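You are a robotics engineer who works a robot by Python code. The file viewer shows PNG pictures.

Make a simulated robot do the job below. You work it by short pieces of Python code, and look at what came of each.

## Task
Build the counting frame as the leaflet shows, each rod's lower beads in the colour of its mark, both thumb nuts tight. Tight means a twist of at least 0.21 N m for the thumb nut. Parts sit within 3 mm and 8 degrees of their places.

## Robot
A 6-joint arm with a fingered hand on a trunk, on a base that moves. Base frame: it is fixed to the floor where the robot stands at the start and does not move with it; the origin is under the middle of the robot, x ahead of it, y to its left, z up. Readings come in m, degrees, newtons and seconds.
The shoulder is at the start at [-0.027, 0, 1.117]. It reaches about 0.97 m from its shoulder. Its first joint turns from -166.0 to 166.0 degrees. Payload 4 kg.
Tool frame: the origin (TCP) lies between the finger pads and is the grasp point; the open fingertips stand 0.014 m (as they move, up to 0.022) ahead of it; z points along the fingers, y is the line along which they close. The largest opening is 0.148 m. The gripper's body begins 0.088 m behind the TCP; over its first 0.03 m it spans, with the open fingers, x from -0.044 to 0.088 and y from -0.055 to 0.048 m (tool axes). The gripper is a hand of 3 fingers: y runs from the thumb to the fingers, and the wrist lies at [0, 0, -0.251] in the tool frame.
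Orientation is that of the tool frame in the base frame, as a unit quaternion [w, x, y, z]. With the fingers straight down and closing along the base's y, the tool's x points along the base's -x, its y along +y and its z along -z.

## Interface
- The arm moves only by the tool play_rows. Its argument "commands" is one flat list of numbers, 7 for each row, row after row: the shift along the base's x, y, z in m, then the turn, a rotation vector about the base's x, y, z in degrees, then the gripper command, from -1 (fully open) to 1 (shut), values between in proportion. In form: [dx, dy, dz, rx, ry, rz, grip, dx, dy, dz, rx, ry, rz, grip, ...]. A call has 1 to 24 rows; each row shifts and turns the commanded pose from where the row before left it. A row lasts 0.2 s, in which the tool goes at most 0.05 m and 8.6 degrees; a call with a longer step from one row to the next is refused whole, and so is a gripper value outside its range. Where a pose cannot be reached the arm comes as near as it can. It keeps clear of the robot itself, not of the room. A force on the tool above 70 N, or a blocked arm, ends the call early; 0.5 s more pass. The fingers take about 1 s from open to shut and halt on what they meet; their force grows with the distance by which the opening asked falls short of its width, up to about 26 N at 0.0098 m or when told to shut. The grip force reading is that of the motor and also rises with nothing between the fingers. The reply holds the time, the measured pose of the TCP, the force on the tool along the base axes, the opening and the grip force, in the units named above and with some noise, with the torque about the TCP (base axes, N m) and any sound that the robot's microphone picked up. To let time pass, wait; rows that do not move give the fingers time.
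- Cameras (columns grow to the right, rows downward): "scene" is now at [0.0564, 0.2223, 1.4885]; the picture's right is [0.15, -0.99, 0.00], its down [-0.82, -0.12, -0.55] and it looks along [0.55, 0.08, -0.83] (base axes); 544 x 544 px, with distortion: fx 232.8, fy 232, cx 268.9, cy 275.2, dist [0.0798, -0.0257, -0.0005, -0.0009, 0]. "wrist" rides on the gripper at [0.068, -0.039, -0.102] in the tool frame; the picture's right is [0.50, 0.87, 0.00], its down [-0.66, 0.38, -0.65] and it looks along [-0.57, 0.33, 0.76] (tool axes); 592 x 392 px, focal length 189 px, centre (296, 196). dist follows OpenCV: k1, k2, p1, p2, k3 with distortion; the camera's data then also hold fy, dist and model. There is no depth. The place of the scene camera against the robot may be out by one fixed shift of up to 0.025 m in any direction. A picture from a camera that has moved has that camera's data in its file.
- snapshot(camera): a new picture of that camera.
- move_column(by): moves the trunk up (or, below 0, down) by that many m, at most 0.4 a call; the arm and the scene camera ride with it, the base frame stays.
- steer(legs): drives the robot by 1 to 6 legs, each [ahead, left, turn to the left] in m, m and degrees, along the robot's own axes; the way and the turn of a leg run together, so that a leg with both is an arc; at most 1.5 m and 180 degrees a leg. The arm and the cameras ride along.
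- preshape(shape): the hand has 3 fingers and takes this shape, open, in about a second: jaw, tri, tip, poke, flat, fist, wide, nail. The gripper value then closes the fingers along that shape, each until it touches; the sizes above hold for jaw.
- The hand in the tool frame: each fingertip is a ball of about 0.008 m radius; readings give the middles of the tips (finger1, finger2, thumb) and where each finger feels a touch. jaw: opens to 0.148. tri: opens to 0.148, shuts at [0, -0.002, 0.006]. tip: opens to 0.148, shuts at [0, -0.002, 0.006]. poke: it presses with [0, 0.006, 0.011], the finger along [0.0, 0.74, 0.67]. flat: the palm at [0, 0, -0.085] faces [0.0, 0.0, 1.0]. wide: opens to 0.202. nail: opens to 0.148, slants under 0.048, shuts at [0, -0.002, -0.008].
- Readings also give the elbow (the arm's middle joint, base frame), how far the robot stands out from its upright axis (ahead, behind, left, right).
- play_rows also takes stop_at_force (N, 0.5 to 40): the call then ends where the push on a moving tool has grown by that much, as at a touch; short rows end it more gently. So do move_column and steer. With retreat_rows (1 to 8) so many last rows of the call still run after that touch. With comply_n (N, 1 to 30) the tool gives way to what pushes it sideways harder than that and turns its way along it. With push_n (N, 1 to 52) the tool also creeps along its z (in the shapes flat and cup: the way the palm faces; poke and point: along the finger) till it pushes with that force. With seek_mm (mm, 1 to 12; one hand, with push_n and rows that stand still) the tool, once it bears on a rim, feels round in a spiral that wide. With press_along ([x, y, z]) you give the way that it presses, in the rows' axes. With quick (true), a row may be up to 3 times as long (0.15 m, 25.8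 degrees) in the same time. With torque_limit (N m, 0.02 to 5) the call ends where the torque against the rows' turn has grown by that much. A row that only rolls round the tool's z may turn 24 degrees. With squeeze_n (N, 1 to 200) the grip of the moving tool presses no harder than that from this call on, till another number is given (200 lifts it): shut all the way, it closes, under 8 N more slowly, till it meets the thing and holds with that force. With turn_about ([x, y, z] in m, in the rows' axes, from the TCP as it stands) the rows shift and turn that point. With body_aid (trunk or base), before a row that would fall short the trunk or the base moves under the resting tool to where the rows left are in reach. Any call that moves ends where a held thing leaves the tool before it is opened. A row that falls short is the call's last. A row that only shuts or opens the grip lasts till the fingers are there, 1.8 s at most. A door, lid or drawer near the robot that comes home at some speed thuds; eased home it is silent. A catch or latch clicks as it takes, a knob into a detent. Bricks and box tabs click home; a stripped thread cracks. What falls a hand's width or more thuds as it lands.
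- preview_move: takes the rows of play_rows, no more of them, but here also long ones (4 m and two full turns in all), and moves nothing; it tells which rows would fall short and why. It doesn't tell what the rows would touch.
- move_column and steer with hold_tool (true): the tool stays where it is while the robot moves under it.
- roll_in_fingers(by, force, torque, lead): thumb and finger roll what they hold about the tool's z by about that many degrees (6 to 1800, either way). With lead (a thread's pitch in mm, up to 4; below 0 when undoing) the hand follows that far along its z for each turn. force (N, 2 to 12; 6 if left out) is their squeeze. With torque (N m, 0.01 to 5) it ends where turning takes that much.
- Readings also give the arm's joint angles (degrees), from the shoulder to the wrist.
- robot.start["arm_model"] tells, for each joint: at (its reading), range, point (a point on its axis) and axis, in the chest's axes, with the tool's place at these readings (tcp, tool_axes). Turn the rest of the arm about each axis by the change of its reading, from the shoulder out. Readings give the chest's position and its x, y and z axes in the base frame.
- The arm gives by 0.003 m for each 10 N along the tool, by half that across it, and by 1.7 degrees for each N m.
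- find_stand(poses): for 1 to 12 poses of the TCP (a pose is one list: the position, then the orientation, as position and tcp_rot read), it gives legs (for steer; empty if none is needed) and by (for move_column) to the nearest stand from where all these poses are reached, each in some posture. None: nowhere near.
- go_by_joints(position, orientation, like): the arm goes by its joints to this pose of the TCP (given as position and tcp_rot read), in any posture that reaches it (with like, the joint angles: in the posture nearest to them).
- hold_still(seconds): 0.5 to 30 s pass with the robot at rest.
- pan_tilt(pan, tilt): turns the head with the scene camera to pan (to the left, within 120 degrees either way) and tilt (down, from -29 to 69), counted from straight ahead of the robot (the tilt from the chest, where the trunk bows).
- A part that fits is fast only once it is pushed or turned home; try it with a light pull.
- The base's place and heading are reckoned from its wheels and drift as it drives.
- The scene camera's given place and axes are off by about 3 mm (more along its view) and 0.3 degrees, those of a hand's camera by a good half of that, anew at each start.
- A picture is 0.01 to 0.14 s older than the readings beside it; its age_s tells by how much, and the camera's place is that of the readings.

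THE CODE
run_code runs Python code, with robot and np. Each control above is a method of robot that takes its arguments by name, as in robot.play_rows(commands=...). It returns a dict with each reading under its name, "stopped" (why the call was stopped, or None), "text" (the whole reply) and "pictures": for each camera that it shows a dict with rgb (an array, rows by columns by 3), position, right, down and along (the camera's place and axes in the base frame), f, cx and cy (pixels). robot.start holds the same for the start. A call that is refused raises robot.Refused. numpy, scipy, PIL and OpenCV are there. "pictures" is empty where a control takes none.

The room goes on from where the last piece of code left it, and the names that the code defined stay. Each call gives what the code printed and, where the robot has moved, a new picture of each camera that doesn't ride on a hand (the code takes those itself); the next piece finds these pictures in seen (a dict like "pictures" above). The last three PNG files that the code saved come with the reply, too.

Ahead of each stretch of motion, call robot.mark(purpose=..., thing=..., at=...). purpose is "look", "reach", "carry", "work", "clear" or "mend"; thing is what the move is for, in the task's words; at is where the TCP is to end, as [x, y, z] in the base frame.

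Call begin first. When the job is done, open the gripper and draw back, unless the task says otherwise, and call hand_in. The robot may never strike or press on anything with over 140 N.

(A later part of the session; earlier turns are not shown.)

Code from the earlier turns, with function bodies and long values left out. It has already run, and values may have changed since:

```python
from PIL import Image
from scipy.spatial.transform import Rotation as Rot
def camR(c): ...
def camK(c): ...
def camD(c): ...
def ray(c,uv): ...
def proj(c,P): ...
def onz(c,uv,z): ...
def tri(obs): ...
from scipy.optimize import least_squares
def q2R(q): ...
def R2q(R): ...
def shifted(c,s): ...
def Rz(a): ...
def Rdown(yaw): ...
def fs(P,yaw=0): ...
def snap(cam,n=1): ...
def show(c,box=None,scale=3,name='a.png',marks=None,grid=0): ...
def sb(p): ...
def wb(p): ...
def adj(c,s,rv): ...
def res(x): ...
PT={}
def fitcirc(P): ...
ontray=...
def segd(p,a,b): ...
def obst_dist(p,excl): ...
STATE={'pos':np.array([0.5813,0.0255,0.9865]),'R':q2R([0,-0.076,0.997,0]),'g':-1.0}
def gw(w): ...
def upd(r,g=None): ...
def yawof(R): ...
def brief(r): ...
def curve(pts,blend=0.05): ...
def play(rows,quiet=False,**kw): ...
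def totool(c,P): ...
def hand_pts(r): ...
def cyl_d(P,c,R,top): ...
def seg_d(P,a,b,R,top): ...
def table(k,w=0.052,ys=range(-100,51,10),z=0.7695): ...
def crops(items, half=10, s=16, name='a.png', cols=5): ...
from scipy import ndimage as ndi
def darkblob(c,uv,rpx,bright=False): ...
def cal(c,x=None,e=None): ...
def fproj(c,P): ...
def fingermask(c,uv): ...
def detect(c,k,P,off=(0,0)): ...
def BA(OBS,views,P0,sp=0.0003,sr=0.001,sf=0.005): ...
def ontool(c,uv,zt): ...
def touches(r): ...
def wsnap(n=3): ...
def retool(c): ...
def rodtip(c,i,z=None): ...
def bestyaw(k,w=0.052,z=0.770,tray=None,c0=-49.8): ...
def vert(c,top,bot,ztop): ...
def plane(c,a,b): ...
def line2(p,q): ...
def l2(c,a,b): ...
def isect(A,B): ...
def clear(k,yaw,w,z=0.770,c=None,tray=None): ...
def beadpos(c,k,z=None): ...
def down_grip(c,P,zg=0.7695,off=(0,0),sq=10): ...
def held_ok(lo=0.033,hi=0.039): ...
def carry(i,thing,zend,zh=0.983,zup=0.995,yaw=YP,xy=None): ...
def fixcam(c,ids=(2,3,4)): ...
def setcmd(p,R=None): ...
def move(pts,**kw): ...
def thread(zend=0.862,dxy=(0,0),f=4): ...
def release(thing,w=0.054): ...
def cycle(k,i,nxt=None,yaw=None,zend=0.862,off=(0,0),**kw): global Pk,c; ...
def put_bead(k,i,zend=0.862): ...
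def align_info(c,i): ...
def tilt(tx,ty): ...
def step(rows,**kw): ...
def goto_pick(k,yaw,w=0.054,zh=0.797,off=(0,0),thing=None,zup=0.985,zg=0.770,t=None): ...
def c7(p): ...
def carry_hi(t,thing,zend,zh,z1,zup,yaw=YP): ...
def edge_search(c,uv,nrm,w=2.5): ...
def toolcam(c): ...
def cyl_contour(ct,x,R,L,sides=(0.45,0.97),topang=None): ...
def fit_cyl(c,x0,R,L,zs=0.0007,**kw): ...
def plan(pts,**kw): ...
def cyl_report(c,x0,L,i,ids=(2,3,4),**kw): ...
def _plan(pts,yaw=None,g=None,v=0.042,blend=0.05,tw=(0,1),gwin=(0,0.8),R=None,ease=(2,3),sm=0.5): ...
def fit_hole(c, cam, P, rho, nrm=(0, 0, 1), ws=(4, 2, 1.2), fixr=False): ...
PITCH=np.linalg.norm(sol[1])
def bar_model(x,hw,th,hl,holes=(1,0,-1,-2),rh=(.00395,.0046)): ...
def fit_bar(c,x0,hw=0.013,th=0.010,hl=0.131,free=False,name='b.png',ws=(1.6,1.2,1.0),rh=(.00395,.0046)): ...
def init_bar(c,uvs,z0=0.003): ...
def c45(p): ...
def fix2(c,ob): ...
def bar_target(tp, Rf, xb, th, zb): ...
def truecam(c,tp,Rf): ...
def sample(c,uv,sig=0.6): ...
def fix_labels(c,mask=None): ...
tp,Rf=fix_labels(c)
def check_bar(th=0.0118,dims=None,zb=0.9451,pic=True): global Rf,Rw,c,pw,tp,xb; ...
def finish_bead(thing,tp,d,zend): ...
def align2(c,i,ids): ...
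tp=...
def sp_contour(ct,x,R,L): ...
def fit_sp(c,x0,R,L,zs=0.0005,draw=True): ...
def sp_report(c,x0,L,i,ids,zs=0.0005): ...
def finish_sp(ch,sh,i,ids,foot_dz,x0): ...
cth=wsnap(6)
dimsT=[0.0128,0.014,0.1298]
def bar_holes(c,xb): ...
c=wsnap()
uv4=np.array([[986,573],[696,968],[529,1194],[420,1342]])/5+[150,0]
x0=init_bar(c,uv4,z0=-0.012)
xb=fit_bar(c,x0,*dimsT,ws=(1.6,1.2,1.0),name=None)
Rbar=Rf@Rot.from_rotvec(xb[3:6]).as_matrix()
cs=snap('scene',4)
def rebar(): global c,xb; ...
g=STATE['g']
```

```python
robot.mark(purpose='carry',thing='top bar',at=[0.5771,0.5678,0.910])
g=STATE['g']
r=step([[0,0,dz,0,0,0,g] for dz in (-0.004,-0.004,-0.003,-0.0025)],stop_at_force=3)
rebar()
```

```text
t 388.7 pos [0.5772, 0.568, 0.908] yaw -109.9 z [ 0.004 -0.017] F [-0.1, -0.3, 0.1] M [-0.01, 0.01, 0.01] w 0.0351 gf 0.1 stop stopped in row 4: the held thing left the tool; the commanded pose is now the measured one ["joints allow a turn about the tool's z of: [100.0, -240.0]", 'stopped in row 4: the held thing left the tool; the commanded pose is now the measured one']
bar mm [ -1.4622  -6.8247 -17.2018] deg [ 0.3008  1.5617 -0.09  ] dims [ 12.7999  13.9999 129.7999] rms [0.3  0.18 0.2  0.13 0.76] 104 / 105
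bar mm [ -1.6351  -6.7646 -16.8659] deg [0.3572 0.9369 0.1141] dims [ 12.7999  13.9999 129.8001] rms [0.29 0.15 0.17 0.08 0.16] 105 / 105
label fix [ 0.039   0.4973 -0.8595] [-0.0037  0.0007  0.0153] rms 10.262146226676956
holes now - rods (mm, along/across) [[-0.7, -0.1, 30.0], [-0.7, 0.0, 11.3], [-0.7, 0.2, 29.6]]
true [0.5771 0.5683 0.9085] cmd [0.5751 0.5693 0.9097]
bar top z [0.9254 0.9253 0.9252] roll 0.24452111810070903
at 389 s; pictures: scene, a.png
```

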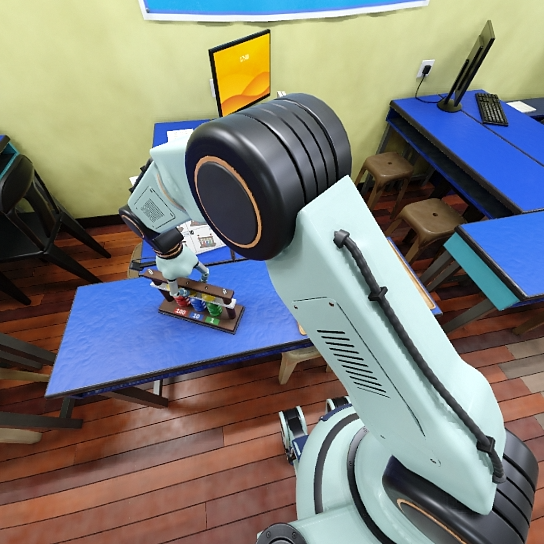

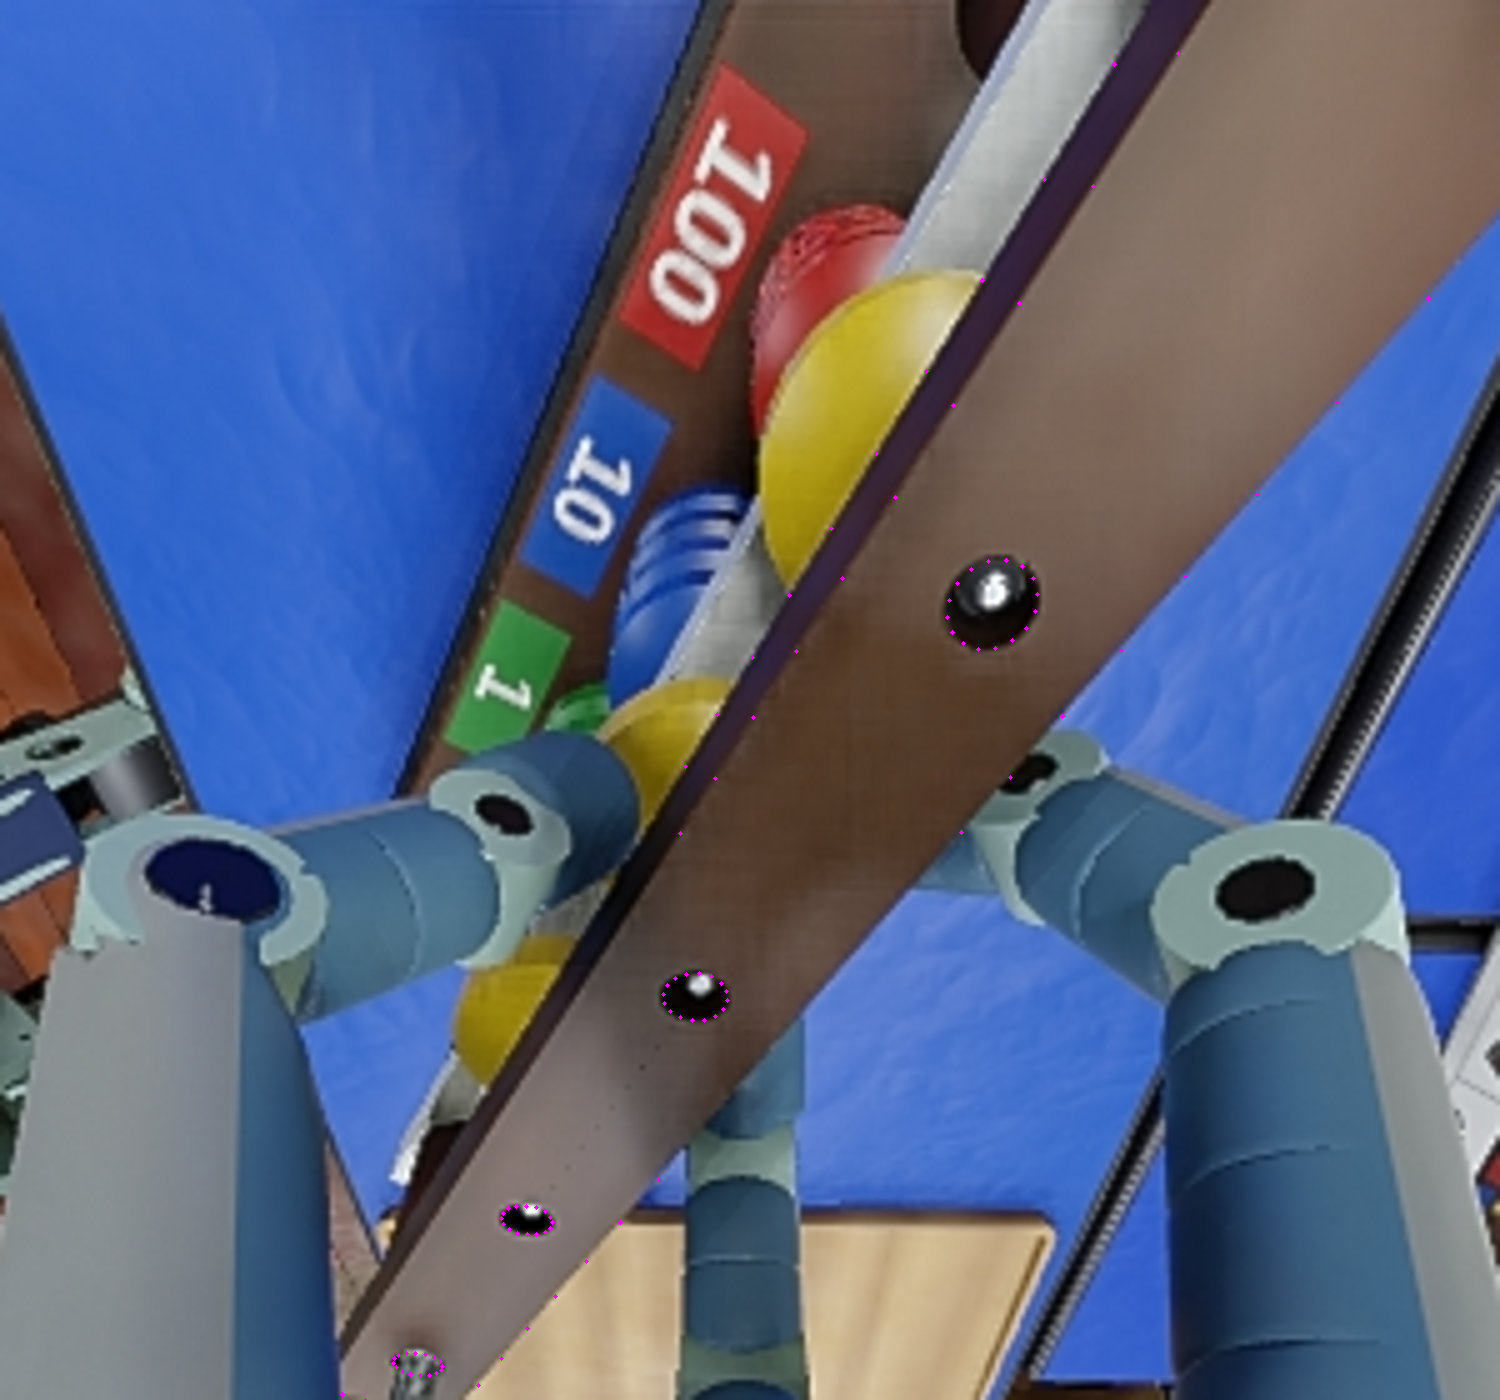

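```python
cbar=c; BAR=dict(tp=tp.copy(),Rf=Rf.copy(),xb=xb.copy())
r=STATE['r']; setcmd(np.array(r['position']),q2R(r['tcp_rot']))
release('top bar',w=0.058)
print({k:PT[k] for k in ('nM','nF','peg1','peg2')},[(y,round(clear('nM',y,0.044)[0],4)) for y in (-60,-30,-10,10,30)],[(y,round(clear('nF',y,0.042,tray=set())[0],4)) for y in range(-200,50,20)])
c,Pk=goto_pick('nM',-5,w=0.044,zh=0.795,zup=0.99)
```

```text
t 389.5 pos [0.5772, 0.568, 0.908] yaw -109.9 z [ 0.004 -0.017] F [0.7, -0.8, 0.2] M [0.01, -0.01, -0.01] w 0.0592 gf 0.0 stop None ['mean force: [0.13, -0.45, -0.03]', "joints allow a turn about the tool's z of: [100.0, -240.0]"]
{'nM': array([0.5995, 0.0268, 0.7655]), 'nF': array([0.5035, 0.1344, 0.7655]), 'peg1': array([ 0.5674, -0.0914,  0.764 ]), 'peg2': array([ 0.6331, -0.0812,  0.764 ])} [(-60, np.float64(0.0456)), (-30, np.float64(0.0592)), (-10, np.float64(0.0582)), (10, np.float64(0.0484)), (30, np.float64(0.0433))] [(-200, np.float64(-0.0036)), (-180, np.float64(-0.0054)), (-160, np.float64(-0.007)), (-140, np.float64(-0.004)), (-120, np.float64(-0.007)), (-100, np.float64(-0.0051)), (-80, np.float64(-0.0036)), (-60, np.float64(-0.0054)), (-40, np.float64(-0.007)), (-20, np.float64(-0.004)), (0, np.float64(-0.007)), (20, np.float64(-0.0051)), (40, np.float64(-0.0036))]
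t 394.8 pos [0.5972, 0.0281, 0.8397] yaw -4.9 z [-0.002 -0.002] F [0.8, 0.0, 0.1] M [0.0, 0.02, 0.0] w 0.0427 gf 0.1 stop None ["joints allow a turn about the tool's z of: [280.0, -60.0]"]
t 395.9 pos [0.5989, 0.0273, 0.794] yaw -4.8 z [-0.    -0.002] F [-0.2, 0.0, 0.6] M [0.03, -0.04, 0.0] w 0.0427 gf 0.0 stop None ["joints allow a turn about the tool's z of: [280.0, -60.0]"]
seen [0.5972 0.0266 0.7655] expected [0.5995 0.0268 0.7655] tool [0.5983 0.0286 0.7934]
at 396 s; pictures: scene, c.png, a.png
```

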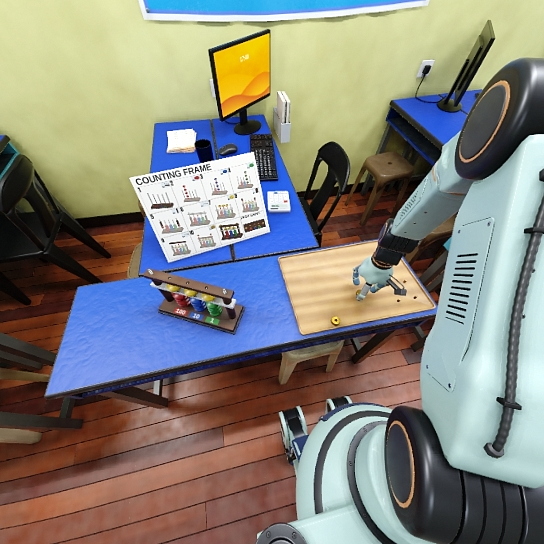

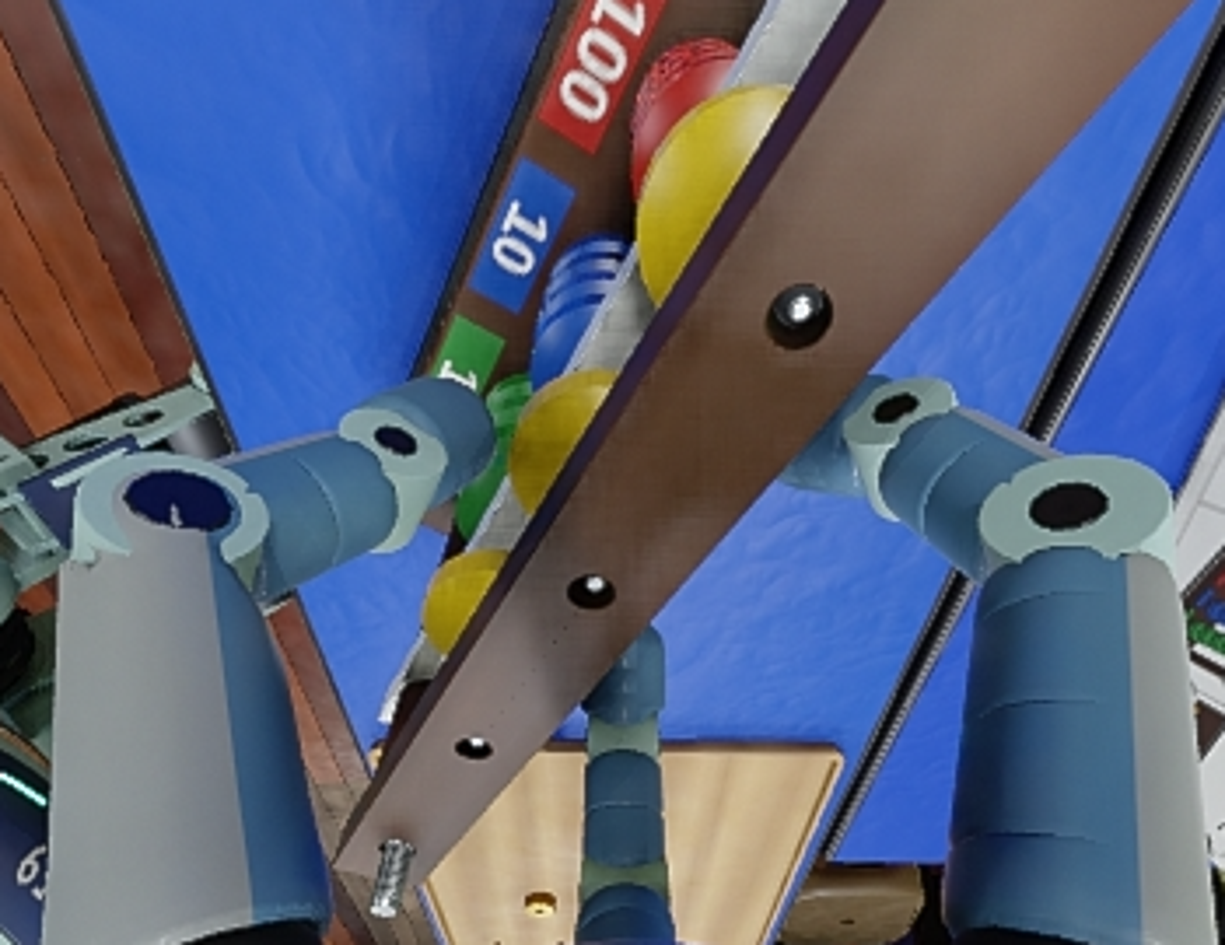

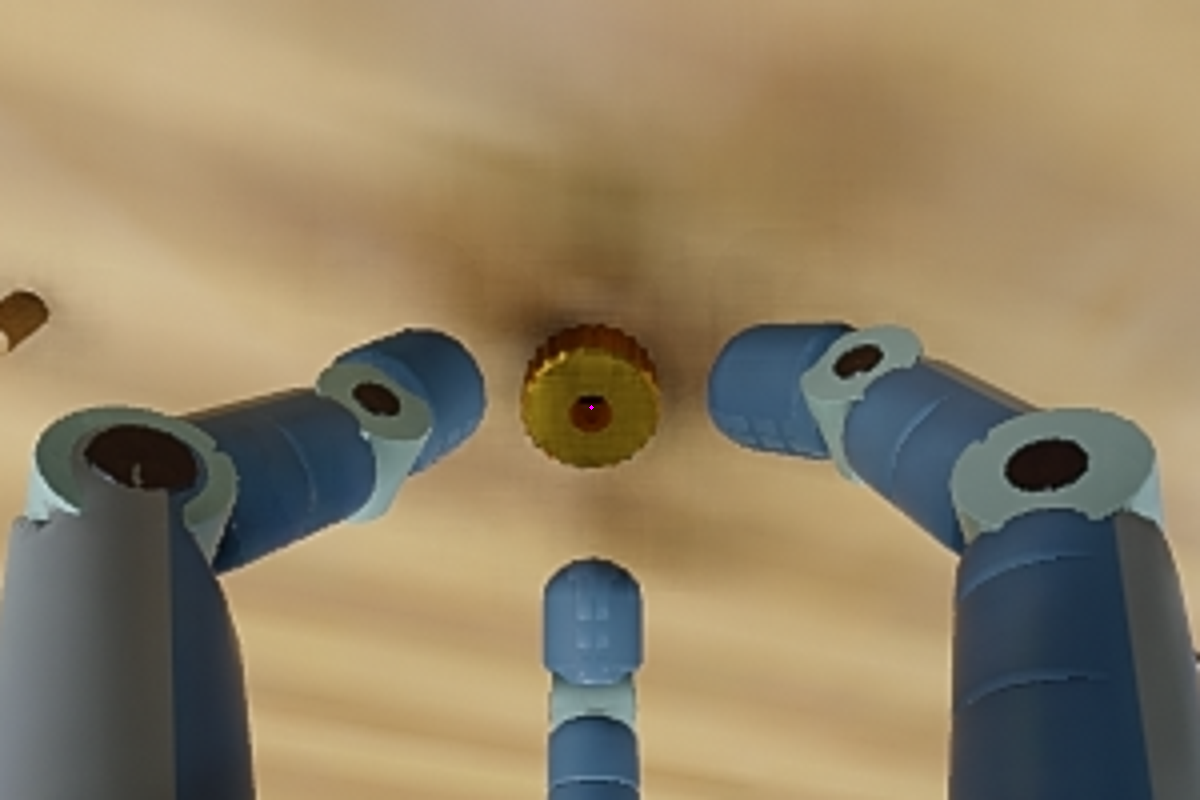

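```python
def nut_contour(ct,x,R,L,far=(90,270,20),near=(-55,55,14),hole=0.00425):
    top=x[:3]; ax=np.array([x[3],x[4],1.]); ax/=np.linalg.norm(ax); v=ct['position']-top; e1=v-ax*(v@ax); e1/=np.linalg.norm(e1); e2=np.cross(ax,e1)
    P=[];T=[];tag=[]
    for a in np.radians(np.linspace(*far)):
        P.append(top+0.0004*ax+(R-0.0002)*(np.cos(a)*e1+np.sin(a)*e2));T.append(-np.sin(a)*e1+np.cos(a)*e2);tag.append(0)
    for a in np.radians(np.linspace(*near)):
        P.append(top+(L-0.0004)*ax+(R-0.0002)*(np.cos(a)*e1+np.sin(a)*e2));T.append(-np.sin(a)*e1+np.cos(a)*e2);tag.append(1)
    for a in np.radians(np.linspace(0,360,16,endpoint=False)):
        P.append(top+hole*(np.cos(a)*e1+np.sin(a)*e2));T.append(-np.sin(a)*e1+np.cos(a)*e2);tag.append(2)
    P=np.array(P);uv=fproj(ct,P);t=fproj(ct,P+1e-4*np.array(T))-uv;t/=np.linalg.norm(t,axis=1)[:,None]
    return uv,np.c_[-t[:,1],t[:,0]],np.array(tag)
def fit_nut(c,x0,R,L,hole,sig,name='b.png',ws=(3,2,1.3,1.0),**kw):
    ct=toolcam(c); x=np.r_[x0[:5],R,L,hole]; xp=x.copy(); sig=np.array(sig)
    con=lambda x:nut_contour(ct,x,x[5],x[6],hole=x[7],**kw)
    for w in ws:
        uv,n,tag=con(x); q,s=edge_search(c,uv,n,w); ok=s>4
        def res(x):
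            uv,n,_=con(x); return np.r_[(((uv-q)*n).sum(1)/0.25)[ok],(x-xp)/sig]
        f=least_squares(res,x,loss='soft_l1',x_scale=[1e-3]*3+[1e-2]*2+[1e-3]*3); x=f.x
    print('nut',np.round(x*1000,2),'rms',np.round([np.sqrt(np.mean(f.fun[:-8][tag[ok]==k]**2))*.25 for k in range(3)],2),ok.sum())
    if name:
        u=con(x)[0].mean(0).astype(int); show(c,(u[0]-45,u[1]-45,u[0]+45,u[1]+45),10,name,marks=con(x)[0])
    return x
c=wsnap(6); cn=c
x0=np.r_[c['tR'].T@(np.array([0.5982,0.0269,0.7655])-c['tp']),0,0]
xn=fit_nut(c,x0,0.014,0.011,0.0043,[1,1,1e-5,1e-4,1e-4,1,1,1]); print(c['tp']+c['tR']@xn[:3])
# thread pitch
cc=cal(cth); zs=np.arange(0.918,0.9415,0.00005); P0=PT['rod1'].copy()
v=cc['position'][:2]-P0[:2]; v/=np.linalg.norm(v); w=np.array([-v[1],v[0]])
e=fixcam(cth,(3,))[0]*0
img=[]
for a in np.radians(np.linspace(-85,85,69)):
    Q=np.c_[np.tile(P0[:2]+0.0039*(np.cos(a)*v+np.sin(a)*w),(len(zs),1)),zs]; uv=fproj(cc,Q)
    img.append(ndi.map_coordinates(cth['rgbf'].mean(2),[uv[:,1]-.5,uv[:,0]-.5],order=3))
img=np.array(img); print('px per mm',np.linalg.norm(uv[-1]-uv[0])/23.5)
Image.fromarray(np.clip(img.T[::-1],0,255).astype('uint8')).resize((69*4,len(zs)*2)).save('a.png')
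m=(zs>0.9255)&(zs<0.939); d=img[:,m]-ndi.gaussian_filter1d(img,25,axis=1)[:,m]
ps=np.arange(0.0009,0.003,0.00005); pw_=[np.mean(abs((d*np.hanning(m.sum()))@np.exp(2j*np.pi*zs[m]/p))**2) for p in ps]
print([(round(p*1000,2),int(q/1e3)) for p,q in zip(ps,pw_)])
```

```text
nut [-0.4  -1.18 27.86  0.   -0.   13.73 12.08  4.2 ] rms [0.19 0.16 0.12] 50
[0.5986 0.0273 0.7655]
px per mm 1.252322302430344
[(np.float64(0.9), 0), (np.float64(0.95), 0), (np.float64(1.0), 0), (np.float64(1.05), 0), (np.float64(1.1), 0), (np.float64(1.15), 3), (np.float64(1.2), 8), (np.float64(1.25), 10), (np.float64(1.3), 8), (np.float64(1.35), 7), (np.float64(1.4), 10), (np.float64(1.45), 14), (np.float64(1.5), 18), (np.float64(1.55), 23), (np.float64(1.6), 32), (np.float64(1.65), 52), (np.float64(1.7), 89), (np.float64(1.75), 142), (np.float64(1.8), 208), (np.float64(1.85), 275), (np.float64(1.9), 332), (np.float64(1.95), 374), (np.float64(2.0), 395), (np.float64(2.05), 396), (np.float64(2.1), 381), (np.float64(2.15), 355), (np.float64(2.2), 321), (np.float64(2.25), 283), (np.float64(2.3), 245), (np.float64(2.35), 208), (np.float64(2.4), 173), (np.float64(2.45), 142), (np.float64(2.5), 115), (np.float64(2.55), 94), (np.float64(2.6), 76), (np.float64(2.65), 64), (np.float64(2.7), 55), (np.float64(2.75), 51), (np.float64(2.8), 49), (np.float64(2.85), 50), (np.float64(2.9), 53), (np.float64(2.95), 58), (np.float64(3.0), 63)]
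at 396 s; pictures: b.png, a.png
```

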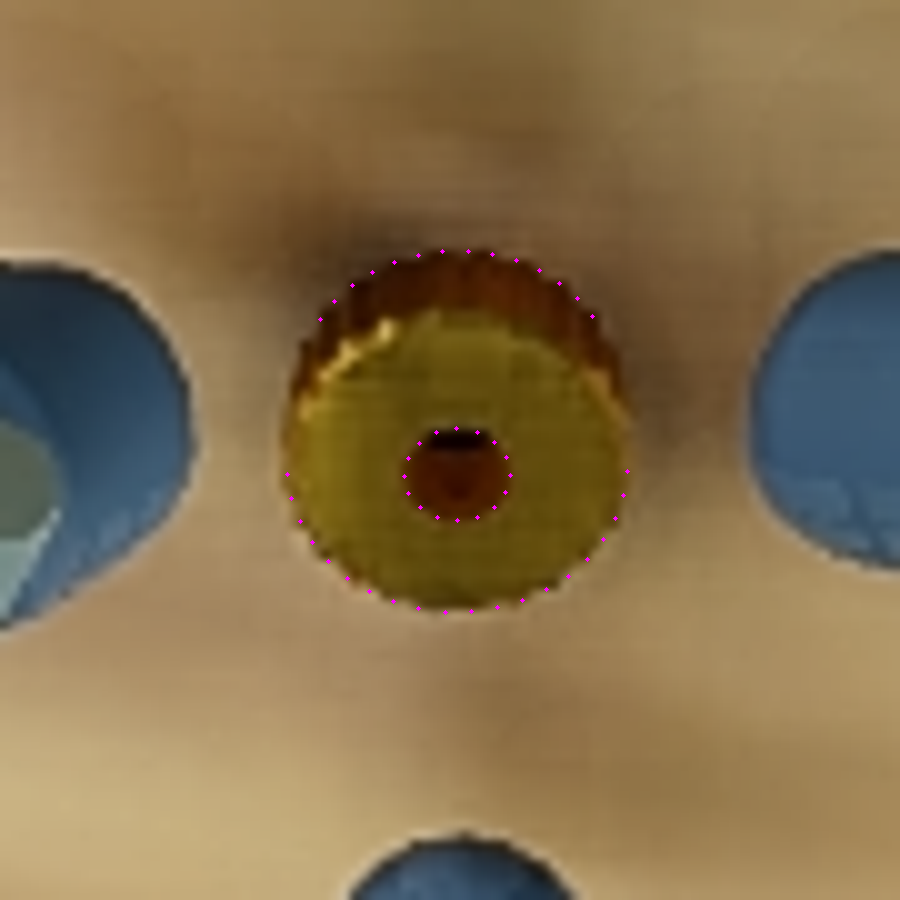

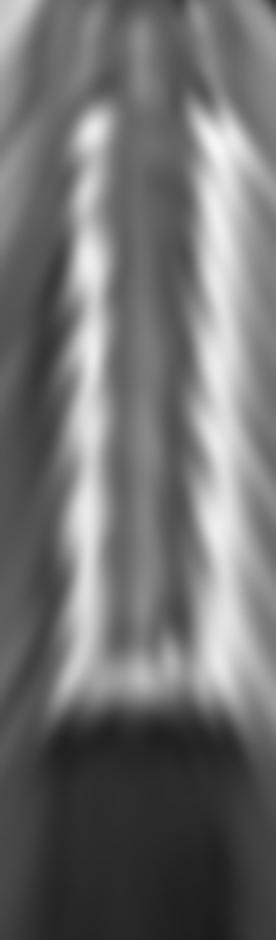

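```python
Pk=np.array([0.5982,0.0271,0.766])
cg=down_grip(c,Pk)
if cg is not None and held_ok(0.020,0.030):
    ontray.discard('nM'); zgrip=cg['tp'][2]
    xh=fit_nut(cg,np.r_[0,0,zgrip-0.7662,0,0],0.0138,0.012,0.0042,[1,1,0.001,1e-4,1e-4,1e-4,1e-4,1e-4],near=(-40,40,12),name='c.png')
    YS=110.0
    ch=carry_hi(PT['rod1'][:2],'thumb nut',0.954,zh=0.993,z1=0.90,zup=1.005,yaw=YS)
    show(ch,(130,20,470,260),3.5,'a.png',marks=fproj(cal(ch),[PT['rod%d'%j] for j in (1,2,3,4,5)]))
    xh=fit_nut(ch,xh,0.0138,0.012,0.0042,[1,1,0.001,0.03,0.03,1e-4,1e-4,1e-4],near=(-40,40,12))
    print(fitcirc(touches(STATE['r'])))
else:
    cx=wsnap(); show(cx,(100,20,500,300),3,'a.png')
```

```text
t 397.3 pos [0.5986, 0.0263, 0.7691] yaw -4.8 z [-0.002 -0.002] F [0.2, 0.0, -0.2] M [-0.01, 0.01, 0.0] w 0.0427 gf 0.1 stop None ["joints allow a turn about the tool's z of: [280.0, -60.0]"]
t 398.5 pos [0.5987, 0.0262, 0.7691] yaw -4.8 z [-0.    -0.002] F [0.2, -0.9, -0.1] M [0.02, 0.0, -0.02] w 0.0216 gf 10.6 stop None ['mean force: [0.26, 0.06, 0.27]', 'touch: [[0.0122, 0.0073, 0.0057], [-0.0128, 0.0086, 0.0064], [-0.0005, -0.0127, 0.006]]', "joints allow a turn about the tool's z of: [280.0, -60.0]"]
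[[0.0122, 0.0073, 0.0057], [-0.0128, 0.0086, 0.0064], [-0.0005, -0.0127, 0.006]] [[0.0162, 0.0089, 0.0053], [-0.017, 0.0096, 0.0063], [0.0003, -0.0172, 0.0057]]
nut [ 0.08  0.67  4.06  0.   -0.   13.72 12.1   4.23] rms [0.26 0.33 0.16] 47
t 403.8 pos [0.6066, 0.6532, 0.9948] yaw 110.0 z [-0.003  0.002] F [0.2, -0.2, -0.9] M [-0.02, 0.0, 0.0] w 0.0218 gf 9.8 stop None ['touch: [[0.0118, 0.0072, 0.0054], [-0.0117, 0.0093, 0.0055], [-0.0004, -0.0122, 0.0061]]', "joints allow a turn about the tool's z of: [320.0, -20.0]"]
t 404.7 pos [0.6072, 0.673, 0.994] yaw 110.0 z [-0.005  0.003] F [-0.8, -1.0, -0.2] M [0.02, 0.03, 0.01] w 0.0215 gf 10.0 stop None ['touch: [[0.012, 0.0075, 0.0059], [-0.0126, 0.0096, 0.006], [-0.0009, -0.0119, 0.0063]]', "joints allow a turn about the tool's z of: [320.0, -20.0]"]
nut [ -0.41   1.63   4.59  26.53 -15.5   13.76  12.     4.2 ] rms [0.22 0.1  0.12] 48
(array([-0.0009,  0.0021]), np.float64(0.013958510229796951))
at 405 s; pictures: scene, c.png, a.png, b.png
```

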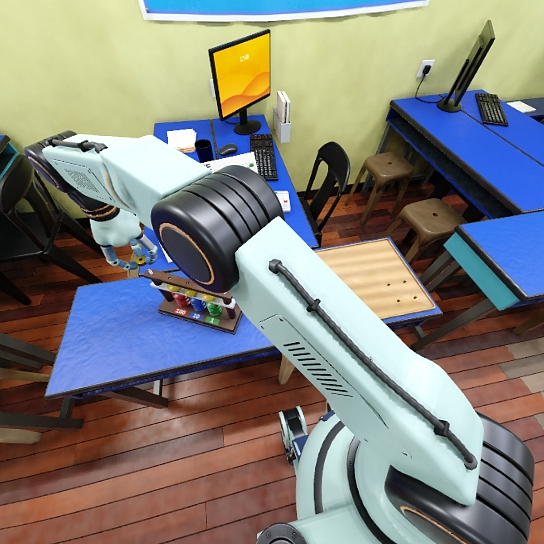

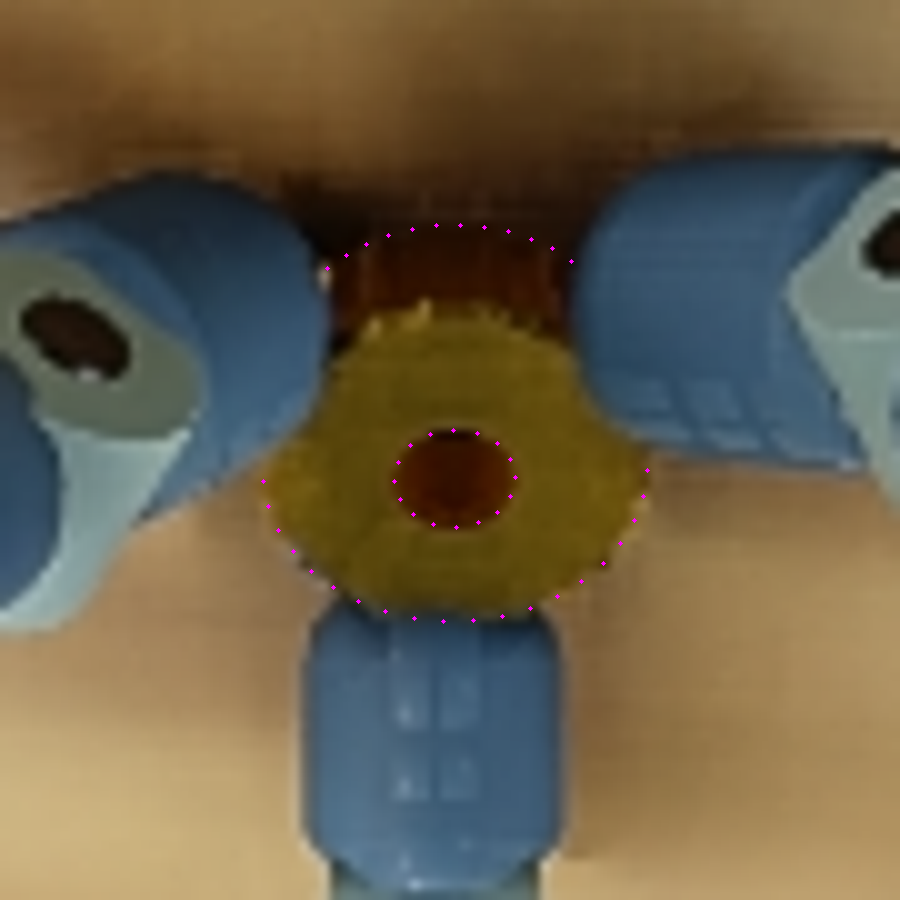

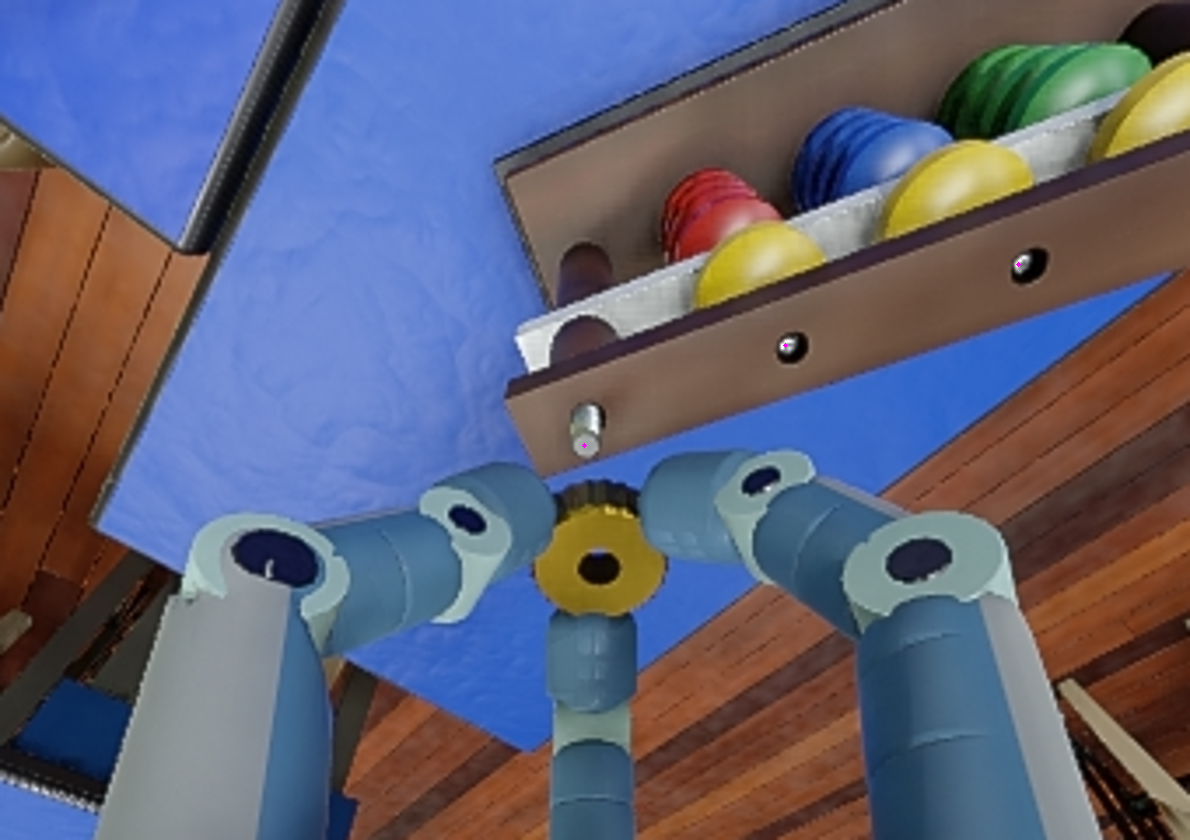

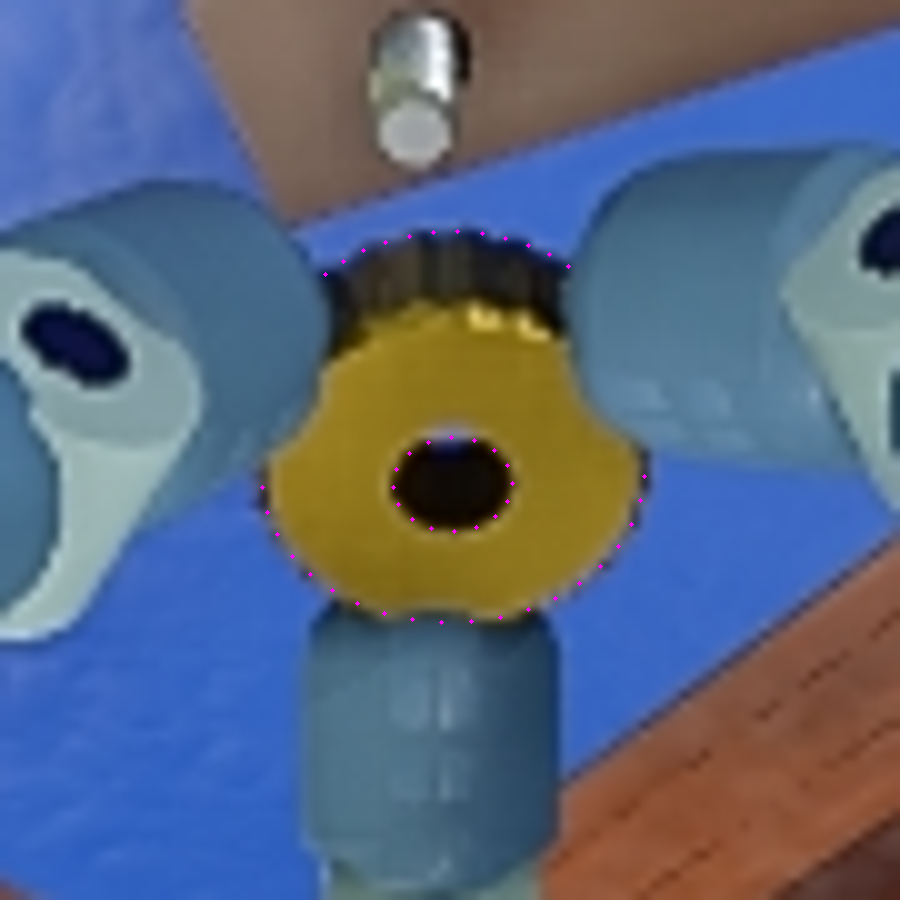

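```python
ZB=0.9253
def post_refs(c,i,js):
    cc=cal(c)
    uvp,xp,rms=fit_hole(c,cc,PT['rod%d'%i],0.0029,ws=(2,1.5,1.0)); print('post',xp*1000,rms)
    obs={'post':(PT['rod%d'%i].copy(),uvp)}
    for j in js:
        uv,xx,rms=fit_hole(c,cc,np.r_[PT['rod%d'%j][:2],ZB],0.004,ws=(2.5,1.5,1.0)); print('hole',j,xx*1000,rms,'vs rod',(xx[:2]-PT['rod%d'%j][:2])*1000)
        obs[j]=uv
    # camera shift from the post top, with the hole pitch giving the depth
    def res(e):
        c2=cal(c,e=np.r_[e,0,0,0]); H=[onz(c2,obs[j],ZB) for j in js]
        return np.r_[(fproj(c2,obs['post'][0])[0]-uvp)/0.15,(np.linalg.norm(H[0]-H[1])-PITCH)/0.0002,e/0.0008]
    e=least_squares(res,np.zeros(3),x_scale=1e-3).x; c2=cal(c,e=np.r_[e,0,0,0])
    H={j:onz(c2,obs[j],ZB) for j in js}; print('e',e*1000,{j:(H[j][:2]-PT['rod%d'%j][:2])*1000 for j in js})
    show(c,(250,50,470,220),5,'a.png',marks=[uvp]+[obs[j] for j in js])
    return e,H
def fix_holes(c,H):
    cc=cal(c); ob={j:fit_hole(c,cc,H[j],0.004,ws=(2.5,1.5,1.0)) for j in H}
    def res(e): return np.r_[((fproj(cal(c,e=np.r_[e,0,0,0]),[H[j] for j in H])-[ob[j][0] for j in H])/0.15).ravel(),e/0.0008]
    f=least_squares(res,np.zeros(3),x_scale=1e-3); print('hole fix',f.x*1000,np.round(f.fun[:-3]*.15,2),[round(ob[j][2],2) for j in H]); return f.x,[ob[j][0] for j in H]
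ch=wsnap(6); e,H1=post_refs(ch,1,(2,3))
xh=fit_nut(ch,np.r_[xh[:2],0.0042,0,0],0.0138,0.012,0.0042,[1,1,0.0005,0.015,0.015,1e-4,1e-4,1e-4],near=(-40,40,12),name=None)
def nut_foot(x): return x[:3]+0.012*np.array([x[3],x[4],1])
tp=ch['tp']+e; foot=tp+ch['tR']@nut_foot(xh); sh=PT['rod1'][:2]-foot[:2]; print('tp',tp,'cmd',STATE['pos'],'foot',foot,'shift',sh*1000,'z axis',ch['tR'][:,2])
```

```text
post [607.7537 672.8188   3.0289] 0.10059281937353973
hole 2 [588.0106 620.7243   3.6063] 0.23462108827858852 vs rod [-1.3104 -0.8191]
hole 3 [569.5567 568.8415   3.8476] 0.1915720183000332 vs rod [-0.9042 -1.1472]
e [ 0.2912  0.3744 -0.3287] {2: array([-0.8651, -0.4409]), 3: array([-0.4236, -0.6696])}
nut [ -0.25   1.5    4.33  13.3  -17.1   13.78  11.98   4.19] rms [0.2  0.14 0.12] 48
tp [0.6063 0.673  0.9939] cmd [0.6082 0.6731 0.993 ] foot [0.605  0.6727 0.9776] shift [3.2137 0.4257] z axis [-0.004   0.0034 -1.    ]
at 405 s; pictures: a.png
```

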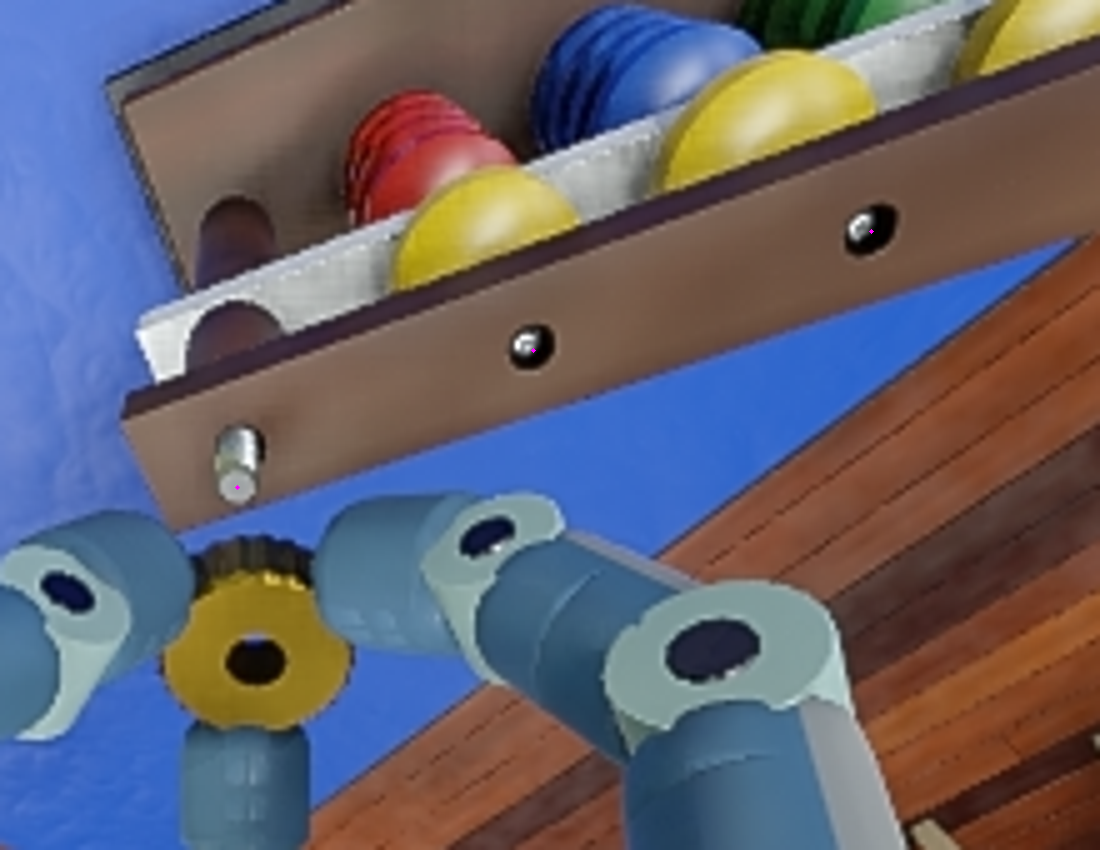

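```python
C=STATE['pos'][:2].copy(); want=tp[:2]+sh; t=C+0.6*sh+0.4*(want-C)
r=move([[t[0],t[1],0.975],[t[0],t[1],0.9612]],yaw=YS,v=0.016,blend=0.008,ease=(1,3))
def nut_check(i,H,pic=True):
    global c,xh,tp,sh,foot
    c=wsnap(4); e,uvs=fix_holes(c,H)
    xh=fit_nut(c,xh,0.0138,0.012,0.0042,[1,1,0.0003,0.015,0.015,1e-4,1e-4,1e-4],near=(-40,40,12),name=None,ws=(2,1.3,1.0))
    tp=c['tp']+e; foot=tp+c['tR']@nut_foot(xh); sh=PT['rod%d'%i][:2]-foot[:2]; print('tp',tp,'cmd',STATE['pos'],'foot',foot,'shift',sh*1000)
    if pic: show(c,(230,70,490,240),4.5,'a.png',marks=uvs+[fproj(cal(c,e=np.r_[e,0,0,0]),PT['rod%d'%i])[0]])
nut_check(1,H1); print(fixcam(c,(2,3)))
```

```text
t 405.7 pos [0.6104, 0.6737, 0.9622] yaw 109.8 z [-0.003  0.002] F [-0.3, -0.6, -0.6] M [0.02, 0.01, 0.0] w 0.0215 gf 9.5 stop None ['touch: [[0.0119, 0.0084, 0.0059], [-0.0121, 0.0092, 0.0059], [-0.0001, -0.0109, 0.0058]]', "joints allow a turn about the tool's z of: [320.0, -20.0]"]
hole fix [0.3282 1.3202 0.7777] [-0.01  0.28 -0.02 -0.23] [np.float64(0.23), np.float64(0.16)]
nut [ -0.44   1.67   4.41  16.93 -19.03  13.73  11.97   4.23] rms [0.23 0.25 0.13] 47
tp [0.6099 0.6728 0.9632] cmd [0.6106 0.6735 0.9612] foot [0.6084 0.6726 0.9468] shift [-0.2045  0.4654]
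(array([-0.0002,  0.0012, -0.    ]), array([-0.07, -0.13,  0.03,  0.15]), 2)
at 406 s; pictures: scene, a.png
```

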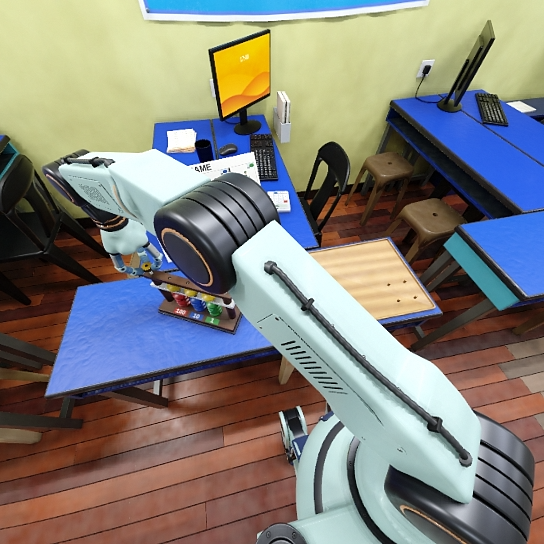

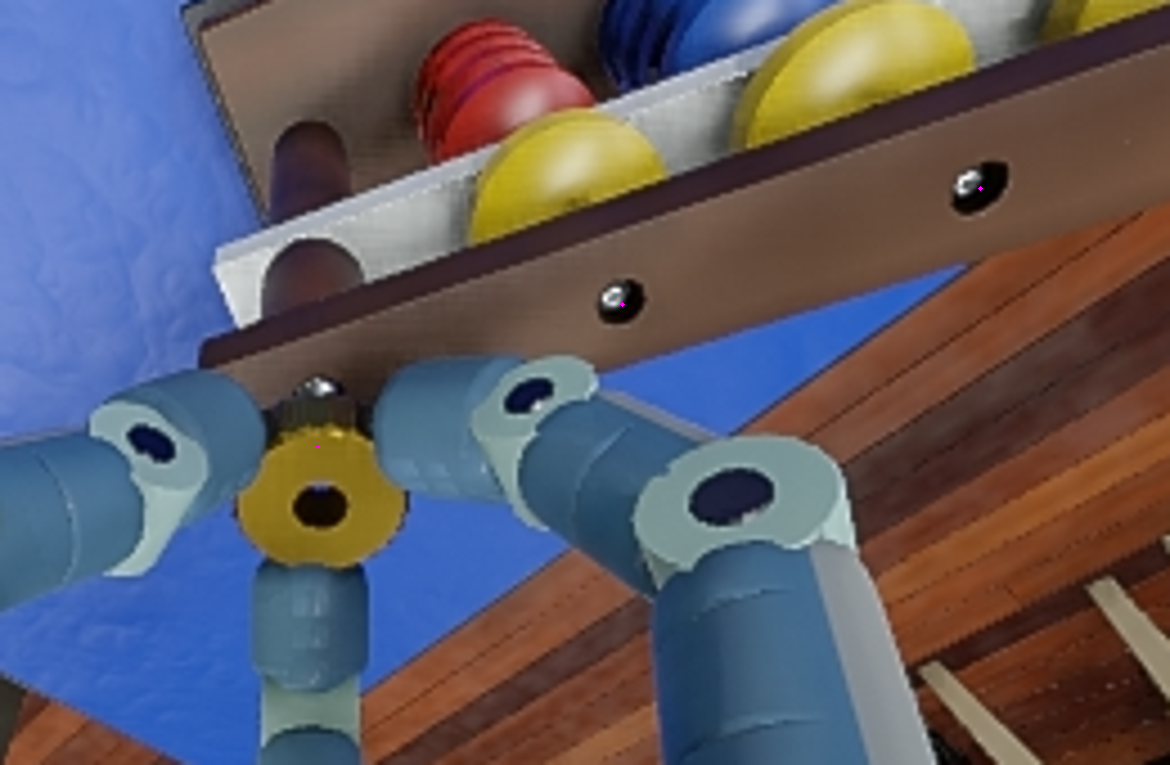

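```python
rows=np.zeros((8,7)); rows[:,6]=1; rows[:,2]=[-.002,-.002,-.0015,-.0015,-.0015,-.0015,-.0015,-.0015]; rows[0,:2]=0.6*sh
r=step(rows,stop_at_force=2.5); print(r['text'])
nut_check(1,H1)
```

```text
t 407.6 pos [0.6109, 0.6738, 0.9489] yaw 109.8 z [-0.003  0.002] F [-0.3, 0.1, -0.9] M [-0.02, -0.02, -0.01] w 0.0215 gf 9.8 stop None ['touch: [[0.012, 0.0085, 0.0059], [-0.0122, 0.0093, 0.0061], [-0.001, -0.011, 0.0054]]', "joints allow a turn about the tool's z of: [320.0, -20.0]"]
time_s: 407.6
position: [0.6109, 0.6738, 0.9489]
tcp_rot: [0.0, 0.818, -0.575, -0.002]
force: [-0.3, 0.1, -0.9]
moment: [-0.02, -0.02, -0.01]
width: 0.0215
gripper_force: 9.8
shape: jaw
fingertips: [[0.0173, 0.0097, 0.006], [-0.017, 0.0096, 0.0063], [0.0003, -0.0172, 0.0057]]
touch: [[0.012, 0.0085, 0.0059], [-0.0122, 0.0093, 0.0061], [-0.001, -0.011, 0.0054]]
joint angles: [-41.4, 52.6, 0.0, 50.8, -5.4, 70.5, -148.2]
elbow: [0.3992, 0.4101, 1.2776]
joints allow a turn about the tool's z of: [320.0, -20.0]
trunk travel left (down, up): [-0.267, 0.05]
robot x, y, heading: [0.196, 0.1634, 8.7]
stands out: [0.563, 0.283, 0.496, 0.26]
chest position: [0.1381, 0.1538, 1.1211]
chest axes: [[0.9787, 0.1501, -0.1401], [-0.1516, 0.9884, 0.0], [0.1385, 0.0213, 0.9901]]
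head pan, tilt: [-12.0, 56.0]
hole fix [0.8476 0.3741 1.1714] [-0.05  0.2   0.03 -0.17] [np.float64(0.22), np.float64(0.16)]
nut [ -0.25   1.59   4.31  18.67 -22.43  13.84  12.03   4.29] rms [0.23 0.26 0.14] 47
tp [0.6103 0.6736 0.9489] cmd [0.6105 0.6738 0.9482] foot [0.609  0.6732 0.9326] shift [-0.7709 -0.1351]
at 408 s; pictures: scene, a.png
```

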